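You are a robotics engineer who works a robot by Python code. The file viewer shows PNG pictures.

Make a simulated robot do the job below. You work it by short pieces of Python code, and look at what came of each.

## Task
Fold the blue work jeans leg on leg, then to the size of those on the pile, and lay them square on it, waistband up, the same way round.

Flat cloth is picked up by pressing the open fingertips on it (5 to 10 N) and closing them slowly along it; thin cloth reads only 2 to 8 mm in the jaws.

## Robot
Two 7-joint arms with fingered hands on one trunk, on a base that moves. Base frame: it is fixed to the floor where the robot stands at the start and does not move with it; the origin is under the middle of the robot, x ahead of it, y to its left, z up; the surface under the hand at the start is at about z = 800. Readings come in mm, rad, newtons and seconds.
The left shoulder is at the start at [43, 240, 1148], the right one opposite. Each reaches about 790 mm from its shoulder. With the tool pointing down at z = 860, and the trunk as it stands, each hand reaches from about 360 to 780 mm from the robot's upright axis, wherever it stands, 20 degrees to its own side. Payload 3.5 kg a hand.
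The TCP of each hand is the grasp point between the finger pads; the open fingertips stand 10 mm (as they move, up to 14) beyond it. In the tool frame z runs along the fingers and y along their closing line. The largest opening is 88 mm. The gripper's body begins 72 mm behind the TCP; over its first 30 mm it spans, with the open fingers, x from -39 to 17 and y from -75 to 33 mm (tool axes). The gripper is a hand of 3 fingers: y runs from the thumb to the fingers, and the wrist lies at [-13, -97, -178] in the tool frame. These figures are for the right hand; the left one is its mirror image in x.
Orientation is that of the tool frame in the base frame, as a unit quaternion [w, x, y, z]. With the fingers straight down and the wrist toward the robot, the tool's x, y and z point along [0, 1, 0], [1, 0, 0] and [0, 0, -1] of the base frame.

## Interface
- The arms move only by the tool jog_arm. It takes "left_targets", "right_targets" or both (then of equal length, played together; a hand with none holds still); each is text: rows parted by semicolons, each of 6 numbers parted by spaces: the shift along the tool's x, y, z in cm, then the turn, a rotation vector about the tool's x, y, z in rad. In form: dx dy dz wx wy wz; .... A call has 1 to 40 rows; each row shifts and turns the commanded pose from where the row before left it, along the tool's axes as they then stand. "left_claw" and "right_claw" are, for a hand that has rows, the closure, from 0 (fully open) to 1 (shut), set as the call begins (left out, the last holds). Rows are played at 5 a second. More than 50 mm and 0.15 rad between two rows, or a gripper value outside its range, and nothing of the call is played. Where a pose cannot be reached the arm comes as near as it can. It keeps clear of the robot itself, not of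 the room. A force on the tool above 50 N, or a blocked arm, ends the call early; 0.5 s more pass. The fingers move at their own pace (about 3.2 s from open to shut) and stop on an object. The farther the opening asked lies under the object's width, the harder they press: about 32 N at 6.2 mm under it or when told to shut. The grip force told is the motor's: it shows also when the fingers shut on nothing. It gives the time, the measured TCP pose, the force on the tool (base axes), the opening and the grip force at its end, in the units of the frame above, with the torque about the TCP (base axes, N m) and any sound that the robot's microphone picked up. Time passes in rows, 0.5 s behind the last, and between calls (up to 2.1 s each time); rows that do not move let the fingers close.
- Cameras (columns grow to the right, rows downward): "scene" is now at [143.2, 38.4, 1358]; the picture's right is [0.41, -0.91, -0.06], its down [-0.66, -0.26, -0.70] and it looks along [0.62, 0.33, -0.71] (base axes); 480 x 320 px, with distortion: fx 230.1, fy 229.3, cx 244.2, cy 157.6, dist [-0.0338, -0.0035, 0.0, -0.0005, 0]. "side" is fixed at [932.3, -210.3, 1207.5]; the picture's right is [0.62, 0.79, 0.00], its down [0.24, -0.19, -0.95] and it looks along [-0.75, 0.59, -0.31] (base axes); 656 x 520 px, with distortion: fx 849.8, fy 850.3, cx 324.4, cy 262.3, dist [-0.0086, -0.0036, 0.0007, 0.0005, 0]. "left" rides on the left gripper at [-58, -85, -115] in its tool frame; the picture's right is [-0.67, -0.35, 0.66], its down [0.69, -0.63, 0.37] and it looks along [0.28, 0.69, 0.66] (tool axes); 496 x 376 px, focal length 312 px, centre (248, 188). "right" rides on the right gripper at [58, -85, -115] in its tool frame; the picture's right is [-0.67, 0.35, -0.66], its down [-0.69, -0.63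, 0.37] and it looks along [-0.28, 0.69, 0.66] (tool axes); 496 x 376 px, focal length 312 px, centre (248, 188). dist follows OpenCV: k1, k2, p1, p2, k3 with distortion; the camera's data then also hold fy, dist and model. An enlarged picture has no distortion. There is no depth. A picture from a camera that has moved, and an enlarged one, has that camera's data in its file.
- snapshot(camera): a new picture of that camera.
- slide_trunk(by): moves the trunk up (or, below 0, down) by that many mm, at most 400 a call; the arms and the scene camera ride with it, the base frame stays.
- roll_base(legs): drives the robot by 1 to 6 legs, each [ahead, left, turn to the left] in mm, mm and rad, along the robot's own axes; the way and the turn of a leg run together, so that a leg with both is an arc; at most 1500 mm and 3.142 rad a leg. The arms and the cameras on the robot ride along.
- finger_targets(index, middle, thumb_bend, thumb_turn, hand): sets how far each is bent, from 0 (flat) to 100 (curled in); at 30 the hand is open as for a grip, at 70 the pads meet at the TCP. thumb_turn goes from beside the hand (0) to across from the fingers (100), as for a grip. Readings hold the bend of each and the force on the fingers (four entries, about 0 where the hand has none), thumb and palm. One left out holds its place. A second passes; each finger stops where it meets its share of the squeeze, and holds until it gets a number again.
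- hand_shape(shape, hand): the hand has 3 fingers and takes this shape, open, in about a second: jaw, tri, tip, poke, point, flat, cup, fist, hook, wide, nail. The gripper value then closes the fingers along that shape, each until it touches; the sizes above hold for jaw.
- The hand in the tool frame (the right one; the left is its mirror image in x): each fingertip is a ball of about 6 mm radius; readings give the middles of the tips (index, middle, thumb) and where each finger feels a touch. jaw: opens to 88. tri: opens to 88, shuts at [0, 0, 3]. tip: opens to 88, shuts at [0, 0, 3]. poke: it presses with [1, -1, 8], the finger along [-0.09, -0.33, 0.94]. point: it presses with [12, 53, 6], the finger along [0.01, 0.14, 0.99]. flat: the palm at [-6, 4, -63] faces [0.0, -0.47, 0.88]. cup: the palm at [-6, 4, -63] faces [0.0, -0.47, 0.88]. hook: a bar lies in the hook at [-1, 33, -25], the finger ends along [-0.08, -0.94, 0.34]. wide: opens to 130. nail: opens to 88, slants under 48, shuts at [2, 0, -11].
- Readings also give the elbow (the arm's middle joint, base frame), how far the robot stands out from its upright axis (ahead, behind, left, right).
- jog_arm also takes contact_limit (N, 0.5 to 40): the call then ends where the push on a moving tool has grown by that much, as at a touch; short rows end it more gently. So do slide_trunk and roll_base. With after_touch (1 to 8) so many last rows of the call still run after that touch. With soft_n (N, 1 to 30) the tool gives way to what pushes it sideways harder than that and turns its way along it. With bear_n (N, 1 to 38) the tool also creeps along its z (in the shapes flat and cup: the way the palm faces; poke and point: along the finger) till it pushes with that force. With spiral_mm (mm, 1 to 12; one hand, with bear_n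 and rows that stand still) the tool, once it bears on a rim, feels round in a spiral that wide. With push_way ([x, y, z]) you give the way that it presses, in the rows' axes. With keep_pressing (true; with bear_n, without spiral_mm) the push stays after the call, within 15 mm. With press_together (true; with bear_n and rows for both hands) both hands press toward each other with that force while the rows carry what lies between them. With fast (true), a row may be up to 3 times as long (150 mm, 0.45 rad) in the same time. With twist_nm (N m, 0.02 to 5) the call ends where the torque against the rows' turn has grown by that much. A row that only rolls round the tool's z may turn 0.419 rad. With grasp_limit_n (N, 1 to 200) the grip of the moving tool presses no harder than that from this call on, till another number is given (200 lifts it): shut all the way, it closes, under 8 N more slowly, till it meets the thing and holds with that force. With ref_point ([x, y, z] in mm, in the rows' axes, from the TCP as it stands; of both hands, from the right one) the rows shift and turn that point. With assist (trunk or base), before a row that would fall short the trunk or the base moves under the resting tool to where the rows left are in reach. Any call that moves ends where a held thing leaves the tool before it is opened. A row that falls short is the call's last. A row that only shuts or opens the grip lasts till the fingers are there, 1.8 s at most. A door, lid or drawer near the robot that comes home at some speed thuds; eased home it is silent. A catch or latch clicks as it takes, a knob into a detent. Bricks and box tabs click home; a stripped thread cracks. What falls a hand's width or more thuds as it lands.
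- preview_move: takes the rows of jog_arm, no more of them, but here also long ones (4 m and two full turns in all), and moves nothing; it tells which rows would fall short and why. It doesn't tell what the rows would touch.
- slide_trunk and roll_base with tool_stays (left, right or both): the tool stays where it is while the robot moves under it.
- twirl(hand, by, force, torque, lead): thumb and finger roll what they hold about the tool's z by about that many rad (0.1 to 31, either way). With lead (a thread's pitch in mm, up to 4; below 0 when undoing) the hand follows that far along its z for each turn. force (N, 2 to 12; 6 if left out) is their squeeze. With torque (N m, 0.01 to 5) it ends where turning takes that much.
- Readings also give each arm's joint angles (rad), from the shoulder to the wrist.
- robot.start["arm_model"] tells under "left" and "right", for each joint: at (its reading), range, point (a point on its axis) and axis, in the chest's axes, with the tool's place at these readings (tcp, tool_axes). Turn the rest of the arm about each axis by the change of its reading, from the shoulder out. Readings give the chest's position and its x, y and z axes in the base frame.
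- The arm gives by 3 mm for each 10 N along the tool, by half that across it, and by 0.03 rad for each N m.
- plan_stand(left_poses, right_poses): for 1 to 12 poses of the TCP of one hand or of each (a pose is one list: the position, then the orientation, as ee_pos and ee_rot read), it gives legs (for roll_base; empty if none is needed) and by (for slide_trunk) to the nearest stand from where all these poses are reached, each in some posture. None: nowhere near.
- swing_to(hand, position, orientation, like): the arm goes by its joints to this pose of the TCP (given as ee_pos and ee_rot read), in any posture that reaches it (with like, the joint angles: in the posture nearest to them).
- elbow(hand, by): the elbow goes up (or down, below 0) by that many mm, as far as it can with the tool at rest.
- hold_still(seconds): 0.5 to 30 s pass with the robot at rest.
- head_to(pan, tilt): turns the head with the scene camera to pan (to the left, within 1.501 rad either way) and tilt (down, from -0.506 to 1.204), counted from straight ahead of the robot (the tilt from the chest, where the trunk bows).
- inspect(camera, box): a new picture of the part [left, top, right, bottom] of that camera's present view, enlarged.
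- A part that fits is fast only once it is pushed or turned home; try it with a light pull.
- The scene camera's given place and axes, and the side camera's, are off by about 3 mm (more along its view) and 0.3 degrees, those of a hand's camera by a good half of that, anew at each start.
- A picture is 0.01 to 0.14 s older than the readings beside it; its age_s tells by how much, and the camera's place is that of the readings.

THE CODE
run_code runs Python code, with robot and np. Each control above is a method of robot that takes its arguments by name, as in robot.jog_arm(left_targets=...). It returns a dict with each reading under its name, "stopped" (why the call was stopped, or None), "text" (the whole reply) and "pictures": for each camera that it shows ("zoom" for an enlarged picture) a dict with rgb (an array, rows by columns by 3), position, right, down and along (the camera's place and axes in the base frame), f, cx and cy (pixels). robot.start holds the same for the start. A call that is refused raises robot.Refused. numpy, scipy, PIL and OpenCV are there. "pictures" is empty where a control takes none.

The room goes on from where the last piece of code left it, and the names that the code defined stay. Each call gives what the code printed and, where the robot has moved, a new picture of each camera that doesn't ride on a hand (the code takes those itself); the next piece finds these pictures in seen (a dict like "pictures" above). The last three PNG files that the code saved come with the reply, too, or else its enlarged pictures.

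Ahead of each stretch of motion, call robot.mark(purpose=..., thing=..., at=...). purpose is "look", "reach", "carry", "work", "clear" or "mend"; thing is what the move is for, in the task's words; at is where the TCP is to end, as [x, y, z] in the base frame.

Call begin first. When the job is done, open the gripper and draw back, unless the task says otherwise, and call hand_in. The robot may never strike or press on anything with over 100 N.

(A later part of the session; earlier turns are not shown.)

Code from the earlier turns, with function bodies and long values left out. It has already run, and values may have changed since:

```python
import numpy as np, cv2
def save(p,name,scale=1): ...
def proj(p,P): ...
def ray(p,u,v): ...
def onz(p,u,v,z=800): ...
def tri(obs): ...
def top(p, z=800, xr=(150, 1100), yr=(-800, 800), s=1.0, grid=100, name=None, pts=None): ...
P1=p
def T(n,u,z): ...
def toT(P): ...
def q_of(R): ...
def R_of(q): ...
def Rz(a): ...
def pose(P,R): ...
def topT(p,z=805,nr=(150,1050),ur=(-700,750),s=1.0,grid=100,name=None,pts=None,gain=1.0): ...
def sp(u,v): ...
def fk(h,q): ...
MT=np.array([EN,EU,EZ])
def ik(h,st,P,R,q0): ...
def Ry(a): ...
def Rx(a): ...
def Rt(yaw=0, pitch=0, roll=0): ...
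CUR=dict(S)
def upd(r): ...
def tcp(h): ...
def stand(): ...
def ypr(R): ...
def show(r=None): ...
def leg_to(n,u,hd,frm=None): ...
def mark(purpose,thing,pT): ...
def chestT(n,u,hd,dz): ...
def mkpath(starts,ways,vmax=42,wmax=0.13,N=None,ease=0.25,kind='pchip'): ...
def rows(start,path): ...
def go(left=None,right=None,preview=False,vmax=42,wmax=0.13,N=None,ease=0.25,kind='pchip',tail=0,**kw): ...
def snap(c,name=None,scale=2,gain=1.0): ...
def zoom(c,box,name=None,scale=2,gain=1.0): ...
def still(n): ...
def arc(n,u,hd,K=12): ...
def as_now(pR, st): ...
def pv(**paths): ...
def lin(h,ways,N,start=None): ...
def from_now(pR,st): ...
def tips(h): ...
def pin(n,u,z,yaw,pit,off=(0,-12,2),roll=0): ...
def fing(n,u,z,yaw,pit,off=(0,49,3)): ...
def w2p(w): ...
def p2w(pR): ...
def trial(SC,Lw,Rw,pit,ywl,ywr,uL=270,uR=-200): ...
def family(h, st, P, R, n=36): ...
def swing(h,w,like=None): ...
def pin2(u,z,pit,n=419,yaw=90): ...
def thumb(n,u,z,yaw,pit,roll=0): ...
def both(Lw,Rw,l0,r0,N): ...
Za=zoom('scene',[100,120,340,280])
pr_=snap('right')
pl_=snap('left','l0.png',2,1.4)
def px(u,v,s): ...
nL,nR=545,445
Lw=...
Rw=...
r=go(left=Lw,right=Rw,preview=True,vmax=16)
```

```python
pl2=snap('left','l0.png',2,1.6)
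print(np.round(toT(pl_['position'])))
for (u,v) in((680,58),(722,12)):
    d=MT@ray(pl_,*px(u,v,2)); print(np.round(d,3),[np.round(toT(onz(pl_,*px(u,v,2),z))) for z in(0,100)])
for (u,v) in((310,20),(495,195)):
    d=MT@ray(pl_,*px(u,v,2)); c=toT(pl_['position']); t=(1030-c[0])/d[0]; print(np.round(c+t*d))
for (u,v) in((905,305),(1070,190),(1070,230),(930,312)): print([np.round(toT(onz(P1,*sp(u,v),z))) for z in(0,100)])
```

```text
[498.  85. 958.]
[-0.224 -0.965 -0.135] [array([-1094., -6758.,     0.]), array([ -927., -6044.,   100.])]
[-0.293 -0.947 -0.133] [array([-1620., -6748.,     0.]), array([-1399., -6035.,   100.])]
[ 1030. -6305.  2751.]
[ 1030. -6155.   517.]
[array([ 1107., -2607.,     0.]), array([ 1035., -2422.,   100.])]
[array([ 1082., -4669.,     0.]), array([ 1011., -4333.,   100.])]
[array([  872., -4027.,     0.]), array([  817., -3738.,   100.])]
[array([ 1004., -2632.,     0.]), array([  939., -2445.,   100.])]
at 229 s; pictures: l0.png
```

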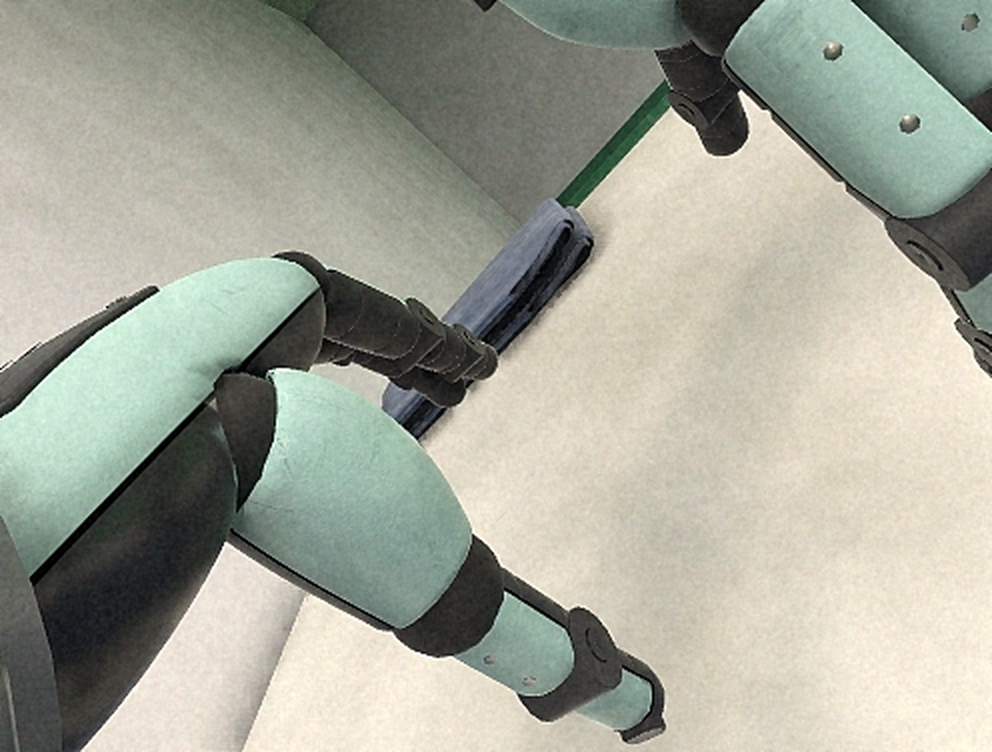

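```python
def fam(h,st,w,n=10,k=3):
    print(h,np.round(w))
    for q,m,el in family(h,st,*w2p(w),n=n)[:k]: print('   ',np.round(q,2),round(m,2),np.round(el))
for st in((-10,-200,np.radians(-25),-70),):
    print('PICK',st)
    fam('right',st,(360,-125,815,90,0,0)); fam('left',st,(510,-130,850,-90,-45,-25)); fam('right',st,(415,-130,865,-90,-45,25))
    fam('left',st,(480,-160,1200,-90,0,-25)); fam('right',st,(385,-160,1200,-90,0,25))
for st in((520,-1330,np.radians(55),-70),):
    print('PLACE',st)
    fam('left',st,(500,-878,1200,0,0,-25)); fam('right',st,(500,-973,1200,0,0,25))
    fam('left',st,(840,-878,885,0,-28,-25)); fam('right',st,(840,-973,885,0,-28,25))
```

```text
PICK (-10, -200, np.float64(-0.4363323129985824), -70)
right [ 360 -125  815   90    0    0]
    [ 1.51  0.07 -1.23  1.55  1.74 -1.23  0.02] 0.47 [ 268. -489.  976.]
    [ 2.23  0.06 -1.92  1.55 -0.61  0.37  2.2 ] 0.47 [ 278. -432. 1165.]
    [ 1.62  0.1  -1.34  1.55 -1.91  1.07  2.55] 0.46 [ 277. -492. 1009.]
left [ 510 -130  850  -90  -45  -25]
    [ 1.61  1.24 -1.52  1.66 -1.76  1.81  2.43] 0.58 [ 467.   72. 1108.]
    [ 2.07 -0.24  2.21  1.65  0.66  1.91  0.74] 0.16 [ 344. -288. 1101.]
    [ 2.07 -0.24  2.2   1.65 -1.24 -1.92 -1.17] 0.16 [ 344. -288. 1099.]
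right [ 415 -130  865  -90  -45   25]
    [ 2.19  0.06 -1.64  1.63 -2.02  1.22  0.06] 0.46 [ 279. -430. 1161.]
    [ 1.89  0.04 -1.4   1.63  1.69 -1.62 -2.35] 0.44 [ 289. -454. 1079.]
    [ 2.91 -0.2  -2.18  1.61  2.81 -0.36  3.  ] 0.0 [ 179. -285. 1261.]
left [ 480 -160 1200  -90    0  -25]
    [ 2.06  1.52 -1.19  1.5  -1.21  2.01  2.24] 0.76 [ 410.  127. 1208.]
    [-0.25  2.44  0.73  1.31 -2.6  -1.92 -0.  ] 0.12 [ 344.  102. 1279.]
    [ 2.93  0.38  2.43  1.49 -1.   -2.67 -0.5 ] 0.04 [ 288. -135. 1361.]
right [ 385 -160 1200  -90    0   25]
    [ 2.97 -0.04 -1.55  0.84 -2.25  2.67 -1.68] 0.0 [ 150. -304. 1306.]
PLACE (520, -1330, np.float64(0.9599310885968813), -70)
left [ 500 -878 1200    0    0  -25]
    [ 1.87  1.81 -0.93  1.76 -1.14  1.94  2.45] 0.55 [ 195. -902. 1191.]
    [ 0.46  2.3   0.13  1.66 -2.7  -1.79  0.09] 0.17 [ 201. -977. 1271.]
right [ 500 -973 1200    0    0   25]
    [ 2.97 -0.02 -1.3   0.98 -2.41  2.74 -1.67] 0.0 [  652. -1197.  1313.]
left [ 840 -878  885    0  -28  -25]
    [ 1.55  0.4  -0.83  0.98  2.17 -1.99  0.77] 0.69 [ 553. -865. 1023.]
    [ 1.88  0.52 -1.61  0.99 -1.34  1.49  2.71] 0.29 [ 552. -858. 1114.]
    [ 2.23  0.33 -2.47  0.98 -2.72 -1.26 -0.09] 0.09 [ 597. -915. 1186.]
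right [ 840 -973  885    0  -28   25]
    [ 1.99  0.98 -1.71  2.18 -2.27  1.38 -0.62] 0.34 [ 1024. -1241.  1173.]
    [ 1.6   0.95 -1.26  2.17  1.71 -1.8  -2.94] 0.07 [ 1043. -1249.  1081.]
at 229 s; pictures: none, as the robot has not moved
```

```python
rl,rr=-12,34
st=(0,150,np.radians(-45),-70); print('PICK',st)
fam('right',st,(360,-125,815,-90,-5,10)); fam('left',st,(510,-130,850,-90,-45,rl)); fam('right',st,(415,-130,865,-90,-45,rr))
fam('left',st,(500,-110,1200,-90,0,rl)); fam('right',st,(405,-110,1200,-90,0,rr))
st=(170,-1325,np.radians(35),-70); print('P1',st)
fam('left',st,(490,-878,1200,0,0,rl)); fam('right',st,(490,-973,1200,0,0,rr))
fam('left',st,(650,-878,1040,0,-10,rl)); fam('right',st,(650,-973,1040,0,-10,rr))
st=(400,-1325,np.radians(35),-70); print('P2',st)
fam('left',st,(650,-878,1040,0,-10,rl)); fam('right',st,(650,-973,1040,0,-10,rr))
fam('left',st,(840,-878,885,0,-28,rl)); fam('right',st,(840,-973,885,0,-28,rr))
```

```text
PICK (0, 150, np.float64(-0.7853981633974483), -70)
right [ 360 -125  815  -90   -5   10]
    [ 2.2   0.24 -1.93  1.76 -2.17  1.55 -0.76] 0.64 [ 170. -214. 1175.]
    [ 1.78  0.31 -1.54  1.76  1.85 -2.17 -2.83] 0.17 [ 152. -268. 1067.]
    [ 2.63 -0.05 -2.33  1.74  2.12 -0.87  3.  ] 0.0 [ 174.  -84. 1242.]
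left [ 510 -130  850  -90  -45  -12]
    [ 1.76  0.73 -1.58  1.08 -1.77  1.8   2.59] 0.41 [ 502.   93. 1097.]
    [ 1.96 -0.27  2.01  1.07 -0.97 -2.03 -0.38] 0.13 [ 305.  -53. 1073.]
    [ 1.96 -0.27  2.    1.07  0.81  2.04  1.4 ] 0.13 [ 305.  -53. 1072.]
right [ 415 -130  865  -90  -45   34]
    [ 1.92  0.64 -1.66  1.82 -2.11  1.01 -0.49] 0.69 [  91. -325. 1132.]
    [ 2.62  0.17 -2.54  1.8  -2.04 -0.1   0.7 ] 0.03 [ 147. -144. 1272.]
    [ 0.93 -0.08 -0.39  1.79  1.29 -2.47  3.  ] 0.0 [  87. -166.  845.]
left [ 500 -110 1200  -90    0  -12]
    [ 2.12  1.24 -1.17  1.37 -1.53  1.72  2.67] 0.33 [ 509.  230. 1224.]
    [ 1.87  1.11 -0.7   1.36  2.54 -2.01  0.82] 0.32 [ 524.  198. 1178.]
    [ 2.68  0.02  2.09  1.37 -0.57 -2.46 -0.33] 0.29 [ 275.   13. 1289.]
right [ 405 -110 1200  -90    0   34]
    [ 2.67  0.54 -1.5   1.54 -2.19  1.98 -1.29] 0.3 [  70. -191. 1328.]
    [ 2.4   0.47 -1.13  1.54  2.28 -2.49 -2.84] 0.16 [ 112. -223. 1270.]
P1 (170, -1325, np.float64(0.6108652381980153), -70)
left [ 490 -878 1200    0    0  -12]
    [ 1.89  1.24 -0.76  1.53  2.49 -1.91  0.97] 0.37 [ 176. -793. 1186.]
    [ 2.7  -0.05  2.01  1.54 -0.6  -2.42 -0.31] 0.26 [  355. -1100.  1286.]
    [ 1.99  1.3  -0.94  1.53 -1.73  1.79  2.9 ] 0.1 [ 162. -798. 1204.]
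right [ 490 -973 1200    0    0   34]
    [ 2.61  0.61 -1.43  1.63 -2.18  1.87 -1.34] 0.36 [  541. -1329.  1321.]
    [ 2.66  0.62 -1.49  1.63  2.16 -1.8   2.96] 0.04 [  532. -1334.  1330.]
    [ 2.27  0.47 -0.96  1.62  2.19 -2.51 -2.97] 0.03 [  580. -1277.  1241.]
left [ 650 -878 1040    0  -10  -12]
    [ 1.72  0.65 -0.68  1.    2.01 -1.91  0.76] 0.86 [ 327. -852. 1101.]
    [ 1.92 -0.14  1.24  1.01  1.56  2.45  1.53] 0.26 [  419. -1024.  1095.]
    [ 2.15 -0.16  1.73  1.01 -0.32 -2.15 -0.08] 0.24 [  417. -1048.  1144.]
right [ 650 -973 1040    0  -10   34]
    [ 2.23  0.82 -1.63  1.7  -2.17  1.35 -1.19] 0.69 [  638. -1362.  1231.]
    [ 2.03  0.8  -1.36  1.7   1.69 -1.59  2.75] 0.26 [  657. -1359.  1184.]
    [ 1.36 -0.22  0.07  1.67  0.86 -2.68  2.28] 0.18 [  509. -1212.   948.]
P2 (400, -1325, np.float64(0.6108652381980153), -70)
left [ 650 -878 1040    0  -10  -12]
    [ 1.42  1.49 -0.69  1.98  2.39 -1.65  0.89] 0.47 [ 319. -775. 1128.]
    [ 2.57 -0.19  2.12  1.99 -0.83 -2.2  -0.89] 0.21 [  616. -1114.  1234.]
    [ 1.2   1.27 -0.3   1.97 -2.08  2.01  2.92] 0.08 [ 353. -770. 1066.]
right [ 650 -973 1040    0  -10   34]
    [ 2.47  0.45 -1.51  1.91 -2.19  1.66 -0.75] 0.5 [  775. -1276.  1278.]
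    [ 2.14  0.37 -1.19  1.9   1.99 -2.17 -2.71] 0.3 [  814. -1249.  1191.]
left [ 840 -878  885    0  -28  -12]
    [ 1.54  0.61 -0.87  1.    2.03 -1.93  0.77] 0.83 [ 552. -851. 1039.]
    [ 1.74  0.71 -1.37  1.   -1.79  1.61  2.8 ] 0.2 [ 548. -844. 1095.]
    [ 1.66 -0.23  1.18  1.    1.47  2.41  1.52] 0.18 [  642. -1030.  1014.]
right [ 840 -973  885    0  -28   34]
    [ 1.95  0.74 -1.68  1.73 -2.15  1.06 -0.91] 0.71 [  893. -1345.  1148.]
    [ 1.04  0.06 -0.31  1.7   2.57  2.35 -2.35] 0.29 [  776. -1300.   871.]
    [ 1.39  0.59 -0.94  1.72  1.46 -1.74  2.76] 0.24 [  890. -1355.   993.]
at 229 s; pictures: none, as the robot has not moved
```

```python
SF=(-3,150,np.radians(-45))
a=[as_now(tcp('left'),s) for s in arc(*SF,10)]
b=lin('left',[(520,-225,905,-90,-48,rl)],10); c=lin('left',[(508,-190,865,-90,-50,rl),(508,-115,865,-90,-50,rl),(500,-110,1200,-90,0,rl)],14,start=b[-1])
pv(left=a+[as_now(x,SF) for x in b+c])
```

```text
left hand would fall short: row 19, 20, 21 (row 19: the arm is stretched; short by 1.0 mm and 0.07 rad; another posture of the arm reaches the last pose; with assist the robot looks for a place from which the rows are in reach)
at 231 s; pictures: scene, side
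```

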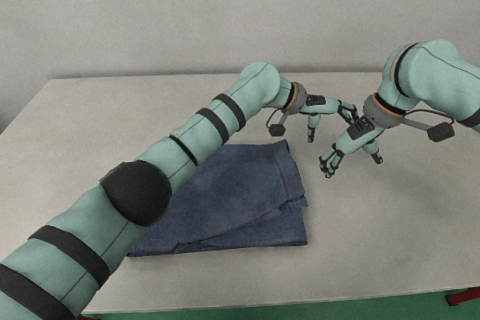

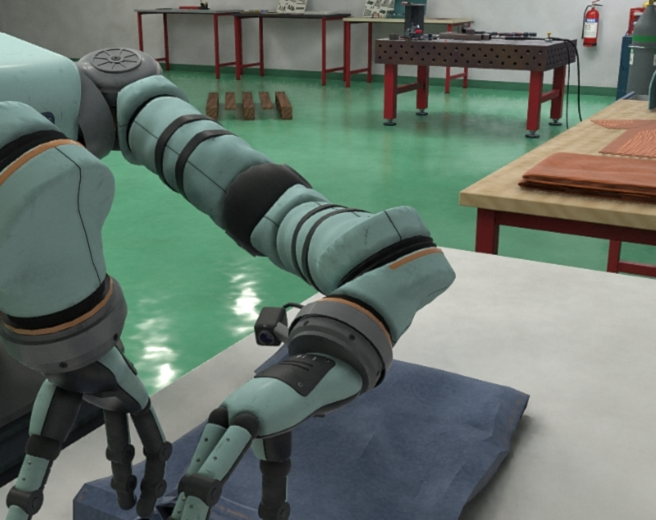

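```python
SF=(-3,70,np.radians(-43))
a=[as_now(tcp('left'),s) for s in arc(*SF,10)]
b=lin('left',[(520,-215,905,-90,-48,rl)],10); c=lin('left',[(508,-190,865,-90,-50,rl),(508,-115,865,-90,-50,rl),(500,-130,1200,-90,0,rl)],14,start=b[-1])
t=robot.preview_move(left_targets=rows(tcp('left'),a+[as_now(x,SF) for x in b+c]))['text']; print(t)
st=SF+(-70,)
fam('right',st,(358,-134,930,-90,-7,10)); fam('right',st,(405,-130,1200,-90,0,rr))
if 'every row' in t:
    mark('reach','folded blue work jeans',(358,-134,812))
    show(robot.roll_base(legs=[leg_to(*SF)],tool_stays='left'))
```

```text
every row is in reach
left fingertips at the last pose, as now bent (base frame): [[399.0, 326.0, 1199.0], [407.0, 337.0, 1196.0], [311.0, 371.0, 1200.0]]
right [ 358 -134  930  -90   -7   10]
    [ 2.39  0.29 -1.68  1.78 -2.01  1.78 -0.91] 0.58 [ 161. -267. 1238.]
    [ 2.09  0.28 -1.42  1.78  2.27 -2.27 -2.68] 0.33 [ 175. -305. 1162.]
    [ 2.76  0.17 -2.03  1.77  2.39 -1.25  3.  ] 0.0 [ 135. -177. 1303.]
right [ 405 -130 1200  -90    0   34]
    [ 2.52  0.39 -1.19  1.49  2.39 -2.48 -2.74] 0.26 [ 125. -260. 1291.]
    [ 2.73  0.44 -1.48  1.49 -2.18  2.07 -1.25] 0.24 [  89. -233. 1334.]
stopped: None  t 239.6
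stand -3 70 -43.5 chest z 1073.1
left [ 542.  -241.8  915. ] ypr [-90.6  28.1   0. ] F [ 1.  -0.2  0.5] w 81.8 gf 0.0 ff [0.1, 0.0, 0.0, 0.0, 0.0, 0.0] elb [513. 206. 959.] q [ 0.91  1.01 -0.49  1.82  1.53 -0.83  0.13]
right [ 187.7 -437.1  909.6] ypr [ 46.9 -20.2   0.3] F [ 0.7 -0.9  0.6] w 87.4 gf 0.1 ff [0.0, 0.0, 0.0, 0.0, 0.1, 0.0] elb [-110. -476. 1067.] q [ 1.3   1.25 -0.83  1.87  2.33 -1.81 -0.1 ]
at 240 s; pictures: scene, side
```

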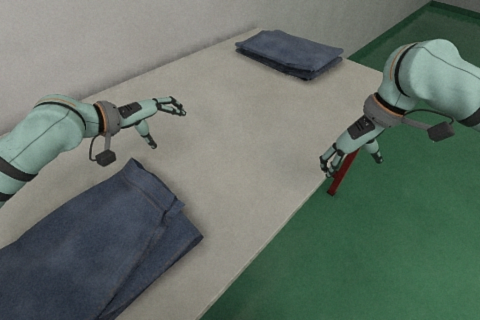

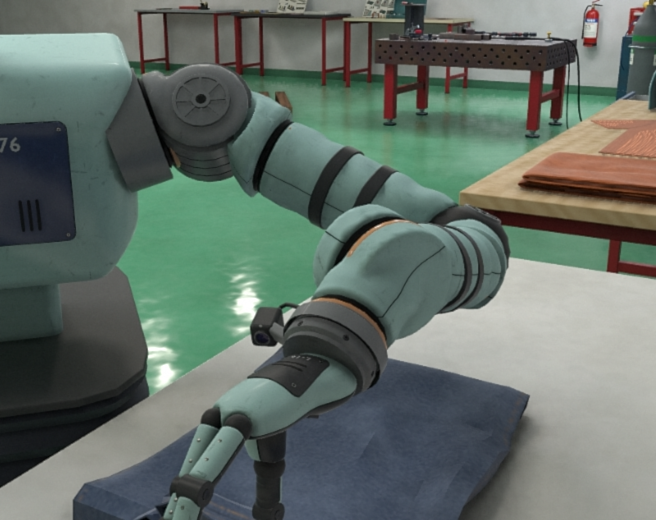

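```python
Zp=zoom('scene',[225,15,385,100],'z2.png',2.6,1.6); PF=snap('scene')
mark('reach','folded blue work jeans',(522,-222,905))
go(left=[(535,-238,925,-90,-5,-5),(522,-222,905,-90,-48,rl)],left_claw=0.12)
mark('reach','knee corner of the folded blue work jeans',(358,-136,930))
swing('right',(356,-138,925,-90,-7,10),like=[2.3,0.3,-1.7,1.78,-2.05,1.7,-0.9])
snap('right','r0.png',2,1.4); snap('left','l0.png',2,1.4)
```

```text
rows 12
stopped: None  t 246.3
   ["left joints allow a turn about the tool's z of: [0.349, -1.571]"]
stand -3 70 -43.5 chest z 1073.0
left [ 521.4 -223.6  904.8] ypr [-89.8 -47.8 -12. ] F [-1.5  1.7 -0.7] w 77.4 gf 0.1 ff [0.1, 0.1, 0.0, 0.1, 0.0, 0.0] elb [ 482.   -6. 1089.] q [ 1.74  0.61 -1.26  0.86  2.52 -2.25  0.77]
right [ 187.2 -437.9  909.3] ypr [ 46.9 -20.2   0.3] F [ 0.8 -1.   0.7] w 87.4 gf 0.0 ff [0.0, 0.0, 0.1, 0.0, 0.0, 0.0] elb [-110. -476. 1068.] q [ 1.3   1.26 -0.83  1.87  2.33 -1.81 -0.1 ]
stopped: None  t 251.2
stand -3 70 -43.5 chest z 1072.7
left [ 522.6 -222.6  904. ] ypr [-89.8 -47.7 -12. ] F [-2.3  2.7  0. ] w 77.4 gf 0.1 ff [0.0, 0.1, 0.0, 0.1, 0.0, 0.1] elb [ 482.   -7. 1088.] q [ 1.74  0.61 -1.26  0.86  2.52 -2.25  0.77]
right [ 355.9 -137.5  924.9] ypr [-89.8  -7.1  10.1] F [-1.2 -1.1 -0.7] w 87.4 gf 0.0 ff [0.0, 0.1, 0.0, 0.0, 0.0, 0.0] elb [ 158. -268. 1241.] q [ 2.4   0.29 -1.69  1.8  -2.    1.76 -0.88]
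at 251 s; pictures: scene, side, z2.png, r0.png, l0.png
```

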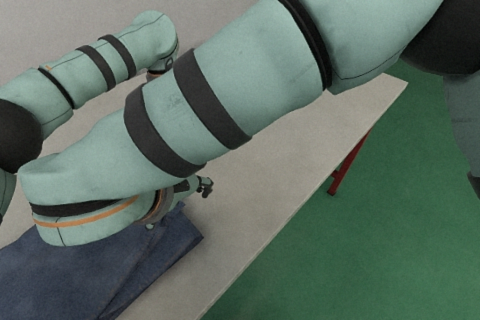

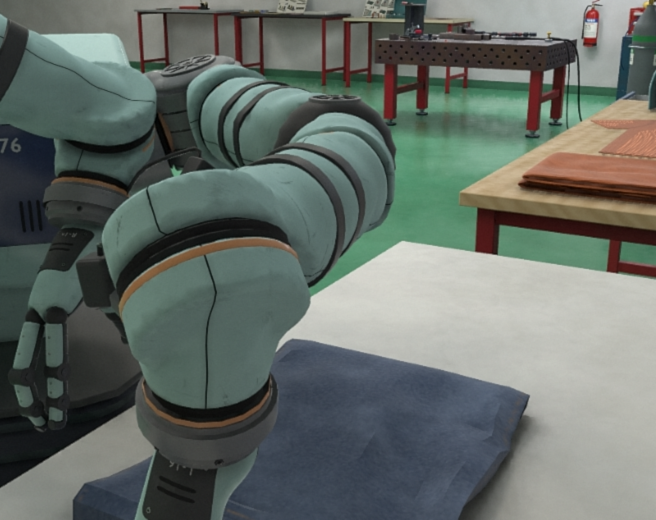

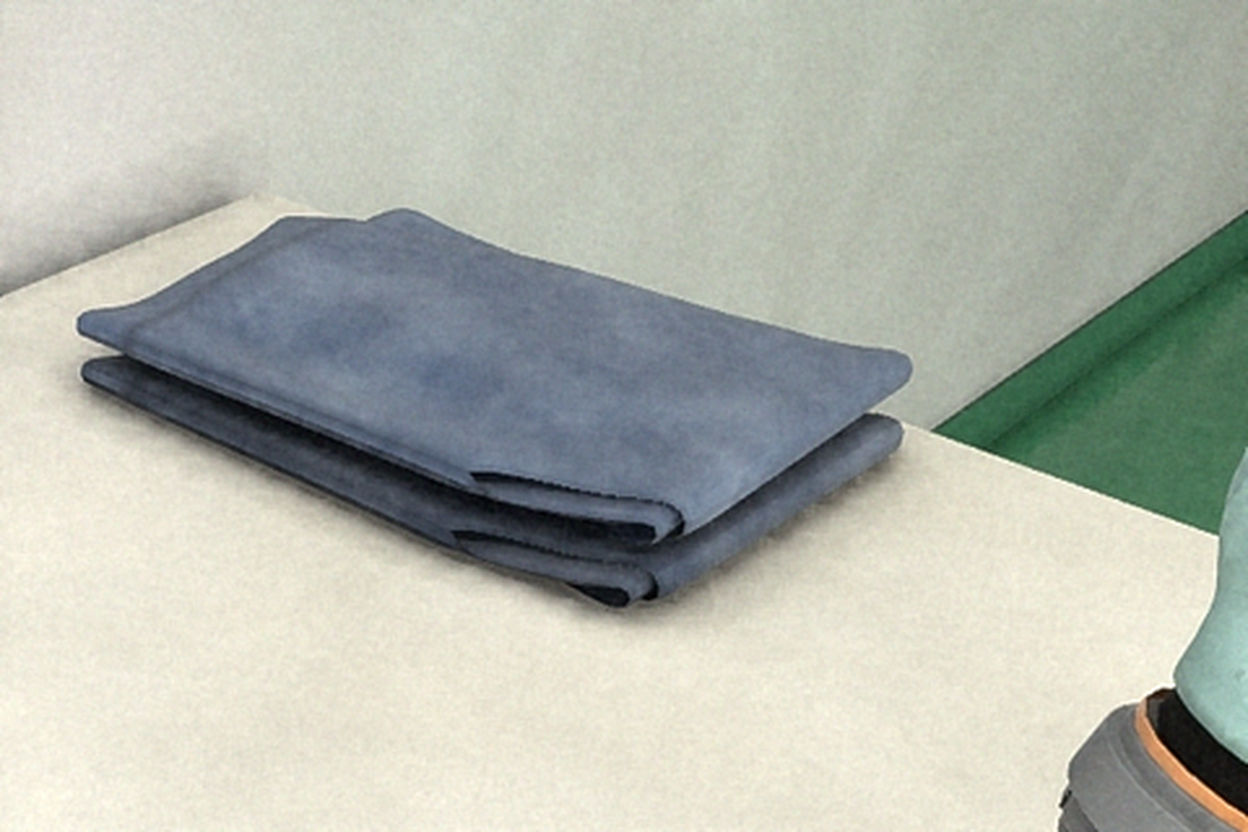

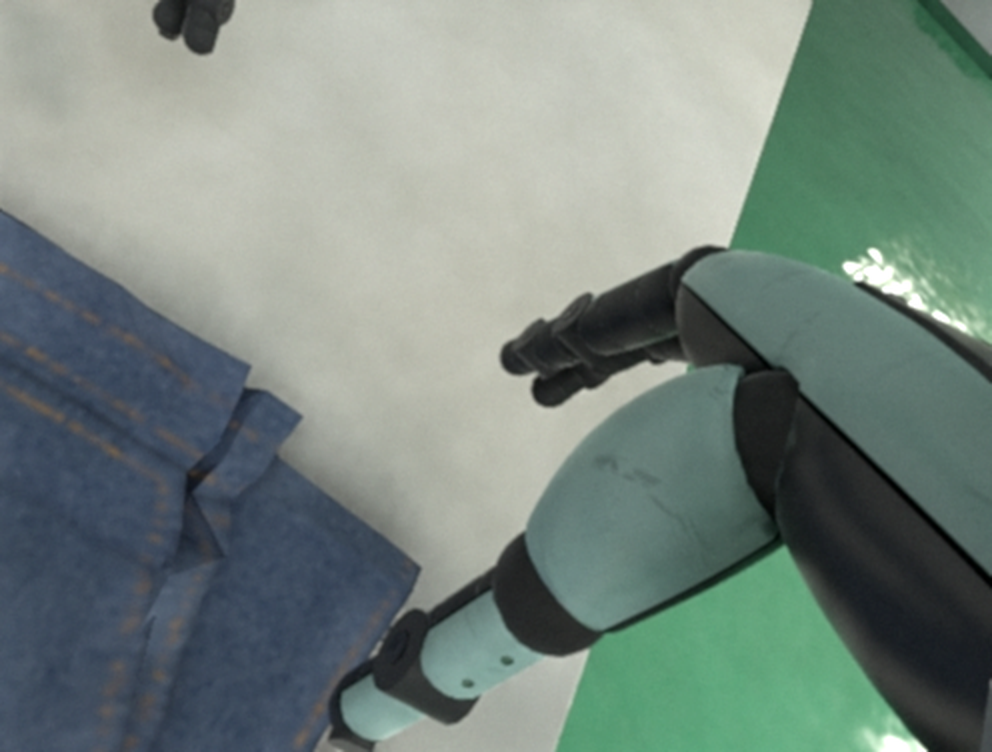

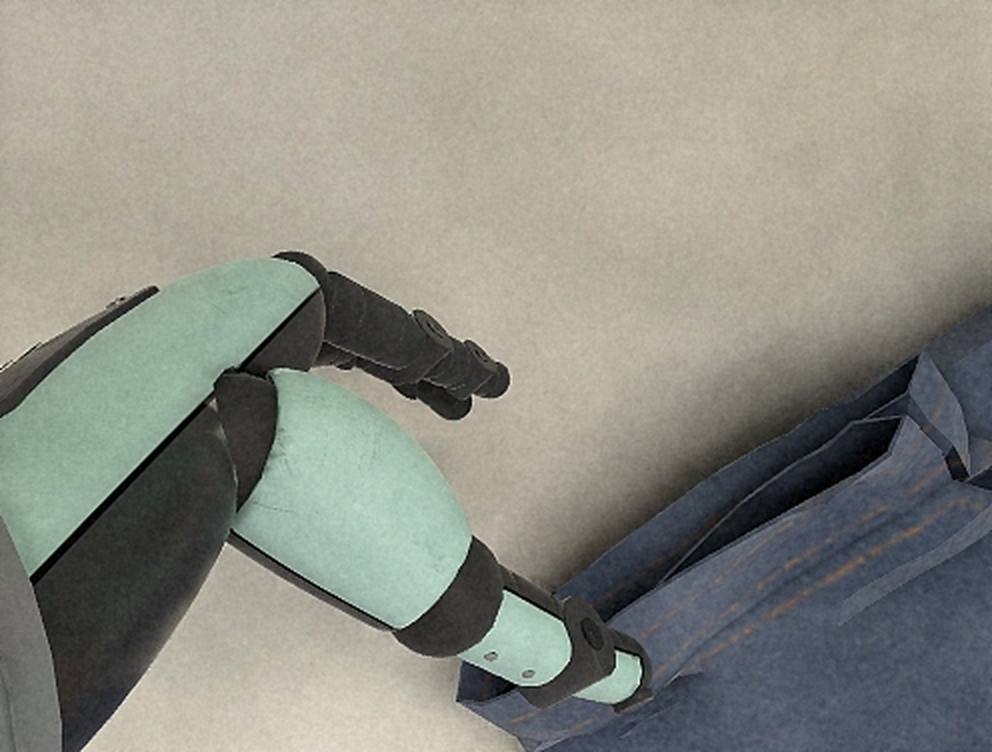

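```python
pr_=snap('right'); pl_=snap('left')
for a,b in(((300,417),(922,350)),((249,367),(905,413))):
    X,e=tri([(pr_,*px(*a,2)),(pl_,*px(*b,2))]); print(np.round(toT(X)),e)
X,e=tri([(pr_,*px(420,568,2)),(seen['side'],73,497)]); print('knee corner',np.round(toT(X)),e)
topT(pr_,z=822,nr=(280,620),ur=(-260,40),s=3,grid=50,name='t1.png',gain=1.5)
topT(pl_,z=828,nr=(280,620),ur=(-260,40),s=3,grid=50,name='t2.png',gain=1.5)
```

```text
[ 403. -170.  833.] [array([-1.4, -0.2]), array([ 1. , -1.3])]
[ 425. -165.  853.] [array([-1.2, -0.3]), array([ 0.7, -1.1])]
knee corner [ 331. -152.  829.] [array([ 1.1, -0.1]), array([1.1, 0.3])]
at 251 s; pictures: t1.png, t2.png
```

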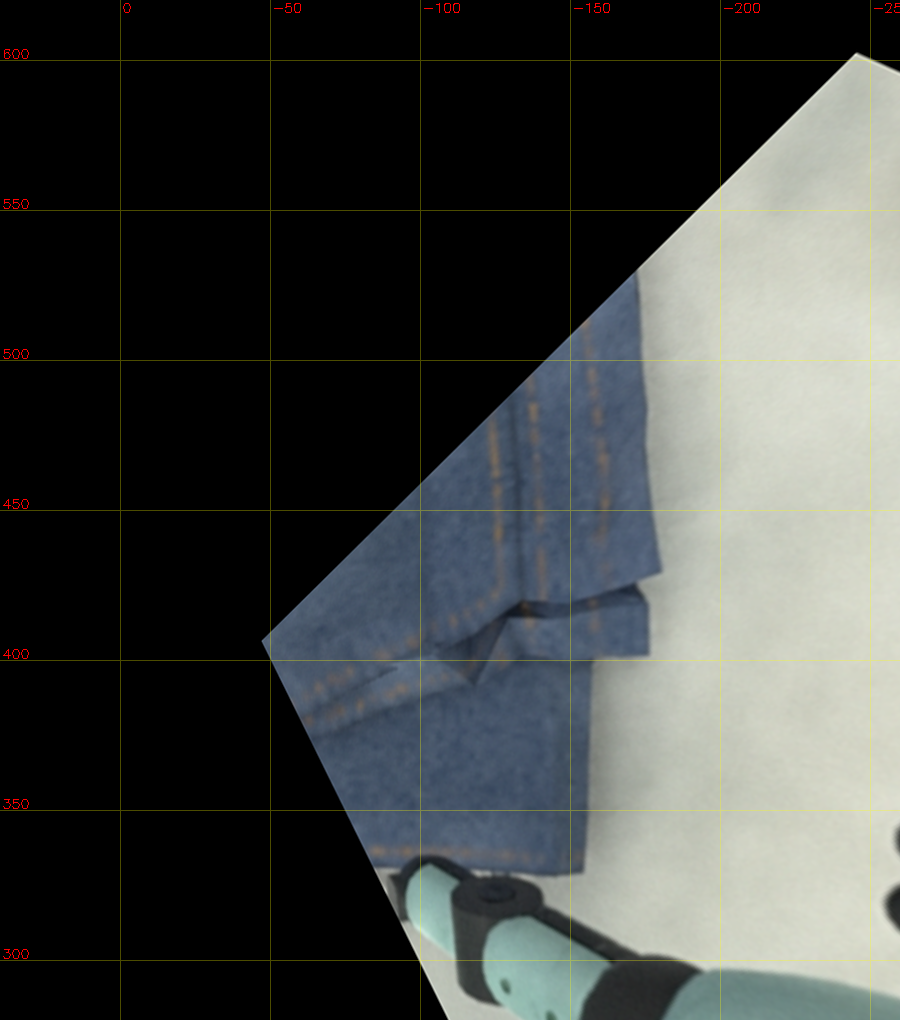

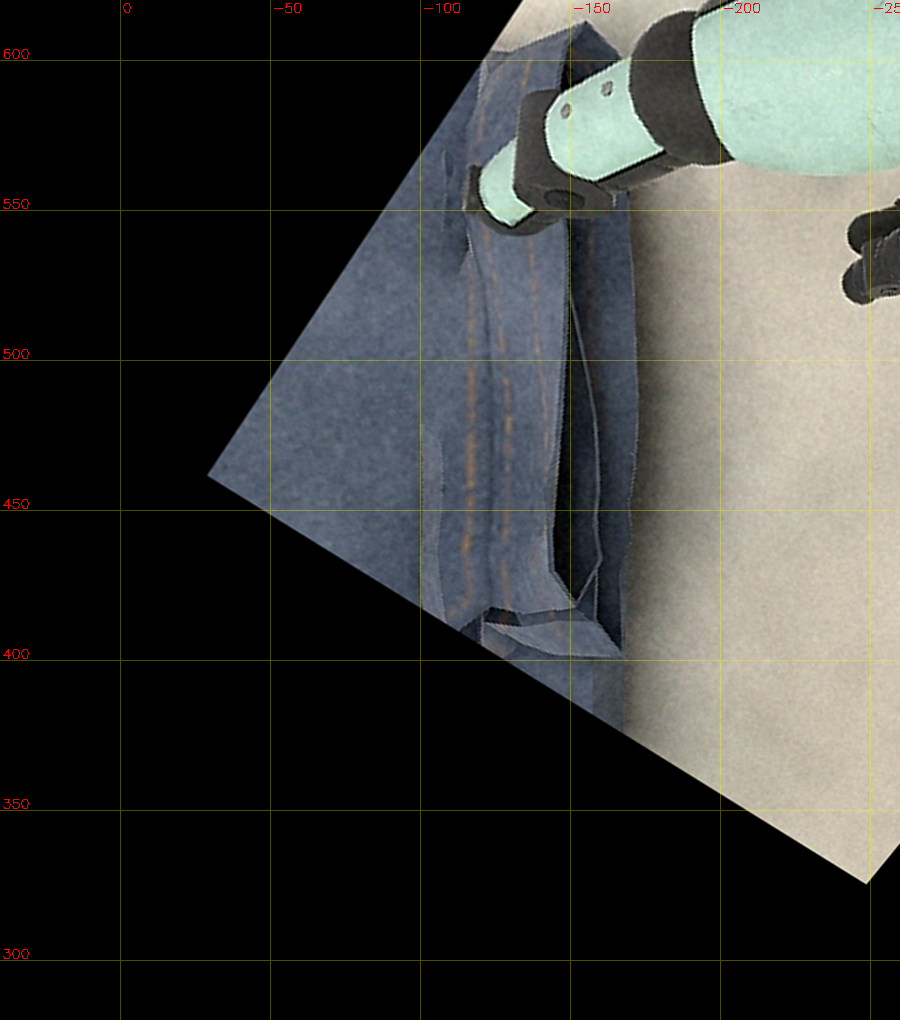

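```python
W=[(360,-136,860,-90,-7,8),(362,-136,834,-90,-7,8)]
r=go(right=W+[(362,-136,810,-90,-7,8)],preview=True)
if 'every row' in r['text']:
    mark('reach','knee corner of the folded blue work jeans',(362,-136,814))
    go(right=W,right_claw=0.34,vmax=20)
    o=lin('right',[(362,-136,819,-90,-7,8)],2)
    show(robot.jog_arm(right_targets=rows(tcp('right'),o)+'; '+still(7),bear_n=8))
    print(np.round(tips('right'))); snap('right','r0.png',2,1.4)
```

```text
rows 4
every row is in reach
right fingertips at the last pose, as now bent (base frame): [[410.0, -29.0, 803.0], [397.0, -35.0, 800.0], [367.0, 61.0, 815.0]]
rows 6
stopped: None  t 252.9
   ["right joints allow a turn about the tool's z of: [0.0, -1.396]"]
stand -3 70 -43.5 chest z 1072.7
left [ 522.5 -222.4  904.2] ypr [-89.8 -47.7 -12. ] F [-2.5  2.7  0. ] w 77.4 gf 0.1 ff [0.0, 0.0, 0.1, 0.1, 0.1, 0.1] elb [ 482.   -7. 1088.] q [ 1.74  0.61 -1.26  0.86  2.52 -2.25  0.77]
right [ 361.3 -135.8  834.7] ypr [-90.1  -7.    7.8] F [ 0.3 -0.6  0.8] w 57.3 gf 0.1 ff [0.0, 0.0, 0.0, 0.0, 0.0, 0.0] elb [ 189. -258. 1181.] q [ 2.25  0.14 -1.8   1.72 -2.08  1.67 -0.78]
stopped: None  t 254.8
   ["right joints allow a turn about the tool's z of: [4.189, -1.222]"]
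stand -3 70 -43.5 chest z 1072.8
left [ 522.1 -222.2  904.4] ypr [-89.7 -47.7 -11.9] F [-1.7  1.5  0.6] w 77.4 gf 0.0 ff [0.1, 0.0, 0.0, 0.1, 0.0, 0.1] elb [ 482.   -7. 1088.] q [ 1.74  0.61 -1.26  0.85  2.52 -2.25  0.77]
right [ 362.3 -136.4  815.4] ypr [-90.1  -6.8   7.8] F [ 0.3 -1.3  8.5] w 57.1 gf 0.1 ff [0.1, 6.4, 0.0, 0.0, 0.0, 0.0] elb [ 193. -256. 1167.] q [ 2.22  0.11 -1.83  1.69 -2.1   1.65 -0.76]
[[ 368. -170.  809.]
 [ 353. -169.  807.]
 [ 363. -100.  817.]]
at 255 s; pictures: scene, side, r0.png
```

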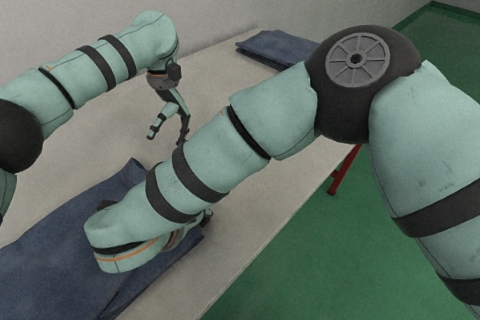

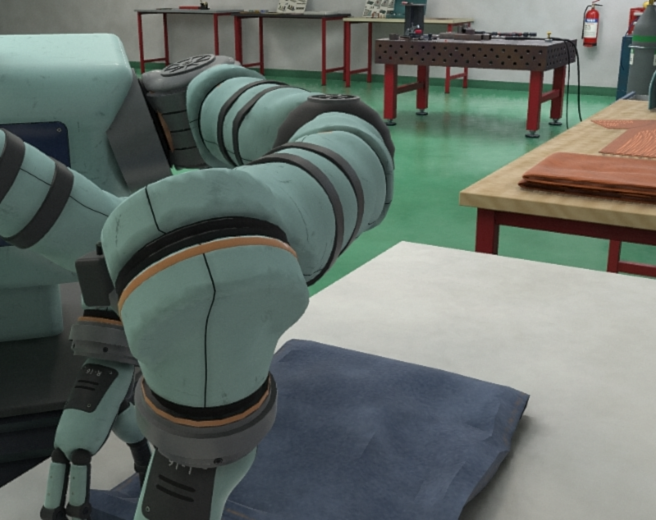

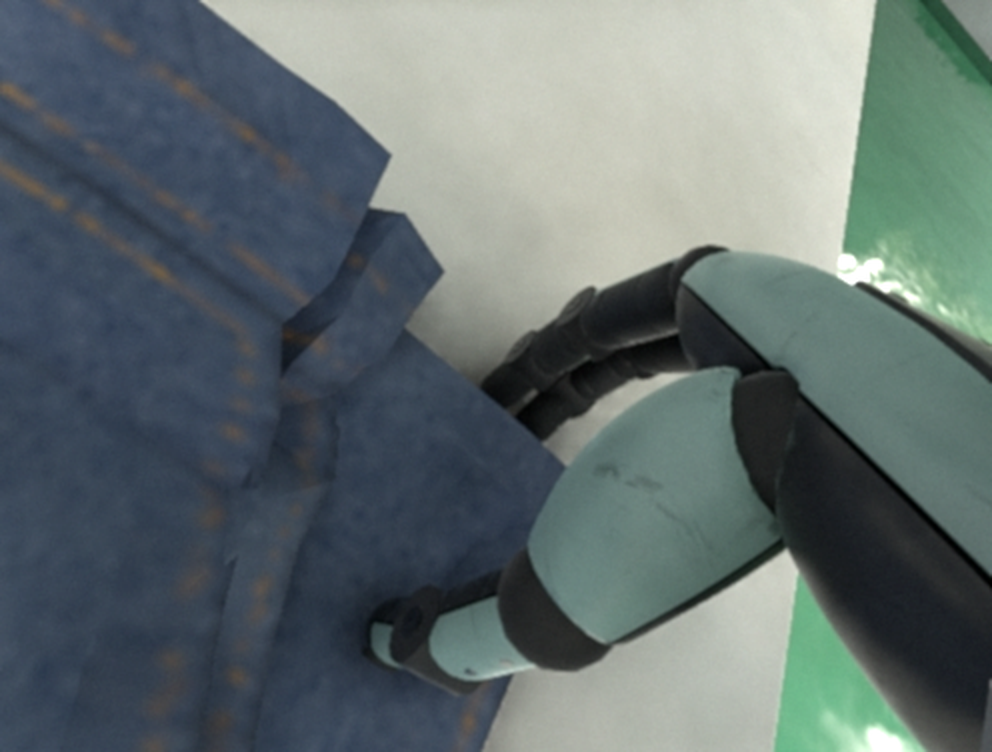

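```python
mark('work','knee corner of the folded blue work jeans',(364,-128,880))
show(robot.jog_arm(right_targets=still(9),bear_n=8,right_claw=1.0,grasp_limit_n=25))
print(CUR['right_fingertips'],CUR['right_bend']); snap('right','r0.png',2,1.4)
go(right=[(363,-133,845,-90,-9,8),(365,-128,880,-90,-14,8)],vmax=14,tail=1)
print(CUR['right_fingertips'],CUR['right_bend']); snap('right','r1.png',2,1.4); snap('left','l0.png',2,1.5)
```

```text
stopped: None  t 259.4
   ["right joints allow a turn about the tool's z of: [4.189, -1.222]"]
stand -3 70 -43.5 chest z 1073.2
left [ 522.2 -222.   904.5] ypr [-89.7 -47.7 -11.9] F [-1.4  1.9  0.7] w 77.4 gf 0.1 ff [0.1, 0.0, 0.1, 0.0, 0.0, 0.1] elb [ 481.   -8. 1088.] q [ 1.74  0.61 -1.26  0.85  2.51 -2.25  0.77]
right [ 363.3 -134.9  814.9] ypr [-90.   -7.4   7.9] F [0.6 1.7 8. ] w 0.0 gf 25.3 ff [0.0, 0.1, 0.0, 0.0, 0.1, 0.1] elb [ 194. -259. 1164.] q [ 2.2   0.12 -1.82  1.69 -2.12  1.66 -0.77]
[[4.0, -4.5, 0.6], [-9.6, -4.8, 0.3], [0.4, -23.7, 2.7]] [73.0, 73.0, 55.0, 100.0]
rows 6
stopped: None  t 261.0
   ["right joints allow a turn about the tool's z of: [3.84, -4.363]"]
stand -3 70 -43.5 chest z 1073.1
left [ 522.9 -222.4  904.1] ypr [-89.8 -47.7 -12. ] F [-2.   1.2 -0.2] w 77.4 gf 0.0 ff [0.0, 0.0, 0.1, 0.0, 0.0, 0.1] elb [ 482.   -7. 1089.] q [ 1.74  0.61 -1.26  0.86  2.52 -2.25  0.77]
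right [ 365.3 -127.9  876.3] ypr [-90.1 -13.4   7.6] F [ 0.8  0.4 -2.6] w 0.0 gf 25.0 ff [0.0, 0.1, 0.0, 0.0, 0.0, 0.0] elb [ 174. -279. 1200.] q [ 2.26  0.24 -1.7   1.74 -2.    1.67 -0.86]
[[4.5, -4.4, 1.5], [-9.6, -4.8, 0.3], [1.2, -20.9, 1.7]] [73.0, 73.0, 60.0, 100.0]
at 261 s; pictures: scene, side, r0.png, r1.png, l0.png
```

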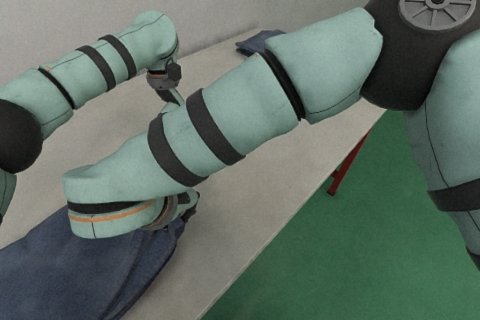

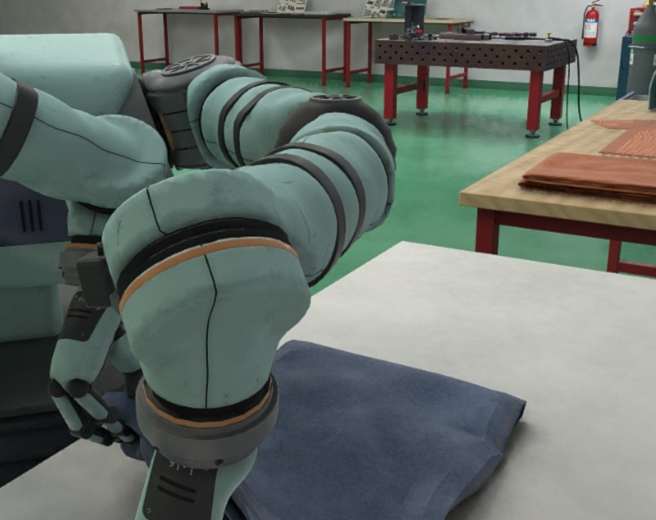

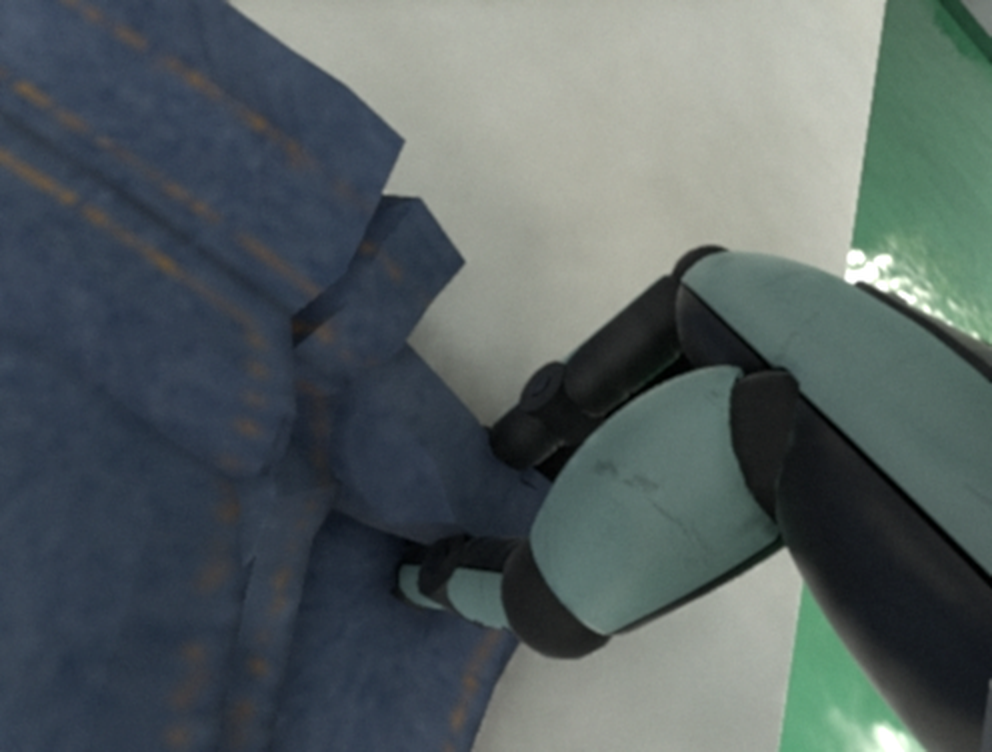

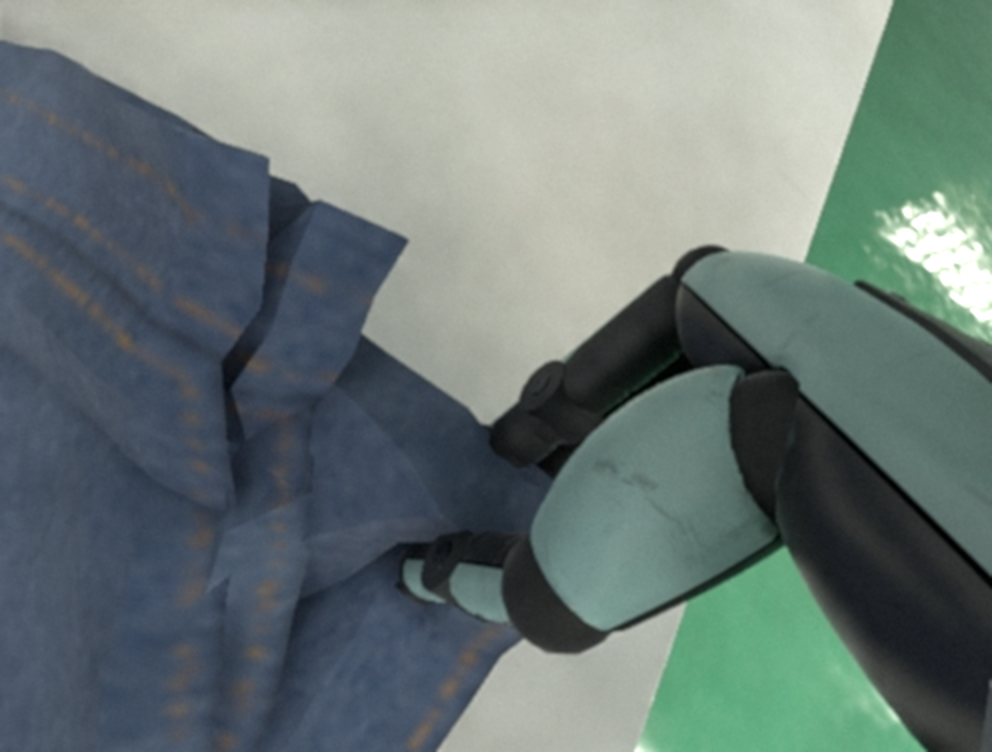

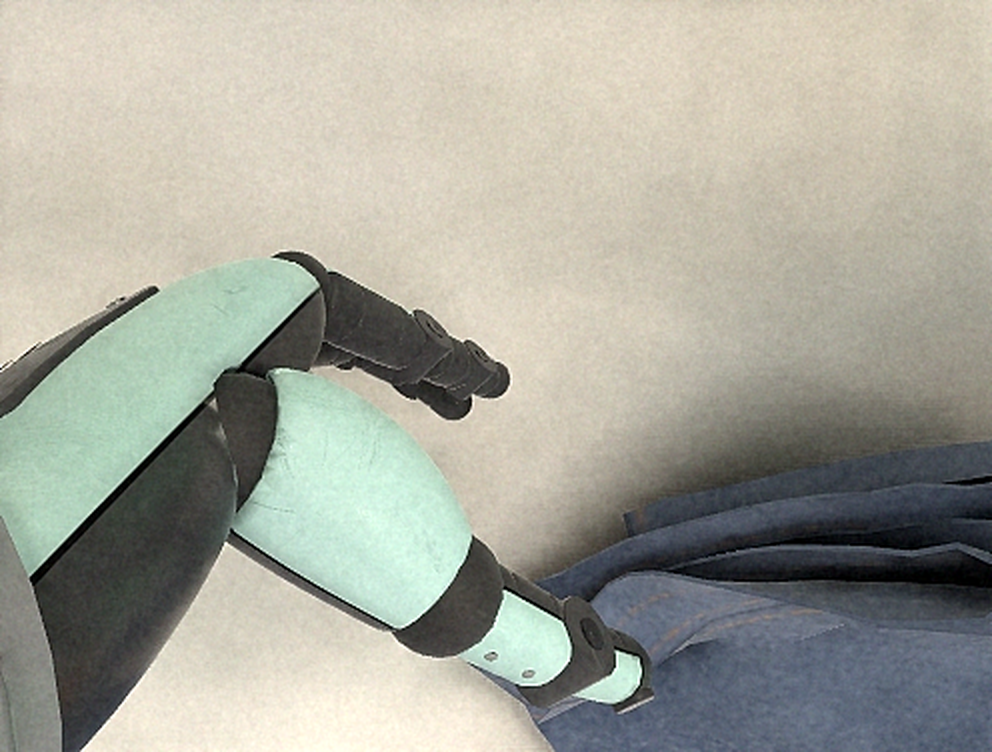

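```python
import inspect as _i
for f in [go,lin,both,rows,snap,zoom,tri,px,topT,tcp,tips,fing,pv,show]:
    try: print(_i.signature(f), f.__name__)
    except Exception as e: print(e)
print(tcp('left'),tcp('right'),stand())
PL=snap('left','l.png',2)
PR=snap('right','r.png',2)
PS=snap('side','s.png',1.5)
```

```text
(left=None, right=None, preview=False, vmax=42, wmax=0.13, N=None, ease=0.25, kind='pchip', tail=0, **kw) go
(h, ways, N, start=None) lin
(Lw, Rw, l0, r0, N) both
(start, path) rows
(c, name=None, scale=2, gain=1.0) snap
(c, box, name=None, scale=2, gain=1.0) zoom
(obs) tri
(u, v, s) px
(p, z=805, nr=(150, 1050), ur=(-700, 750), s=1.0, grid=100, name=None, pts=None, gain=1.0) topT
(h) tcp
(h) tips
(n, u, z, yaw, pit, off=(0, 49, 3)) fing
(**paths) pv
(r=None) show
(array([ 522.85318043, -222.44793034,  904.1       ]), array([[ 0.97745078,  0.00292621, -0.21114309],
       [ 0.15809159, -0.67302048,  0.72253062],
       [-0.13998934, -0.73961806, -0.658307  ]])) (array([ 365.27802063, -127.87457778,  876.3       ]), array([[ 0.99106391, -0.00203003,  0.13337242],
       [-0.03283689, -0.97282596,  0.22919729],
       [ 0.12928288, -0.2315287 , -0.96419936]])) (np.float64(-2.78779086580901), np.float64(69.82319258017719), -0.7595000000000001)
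at 261 s; pictures: l.png, r.png, s.png
```

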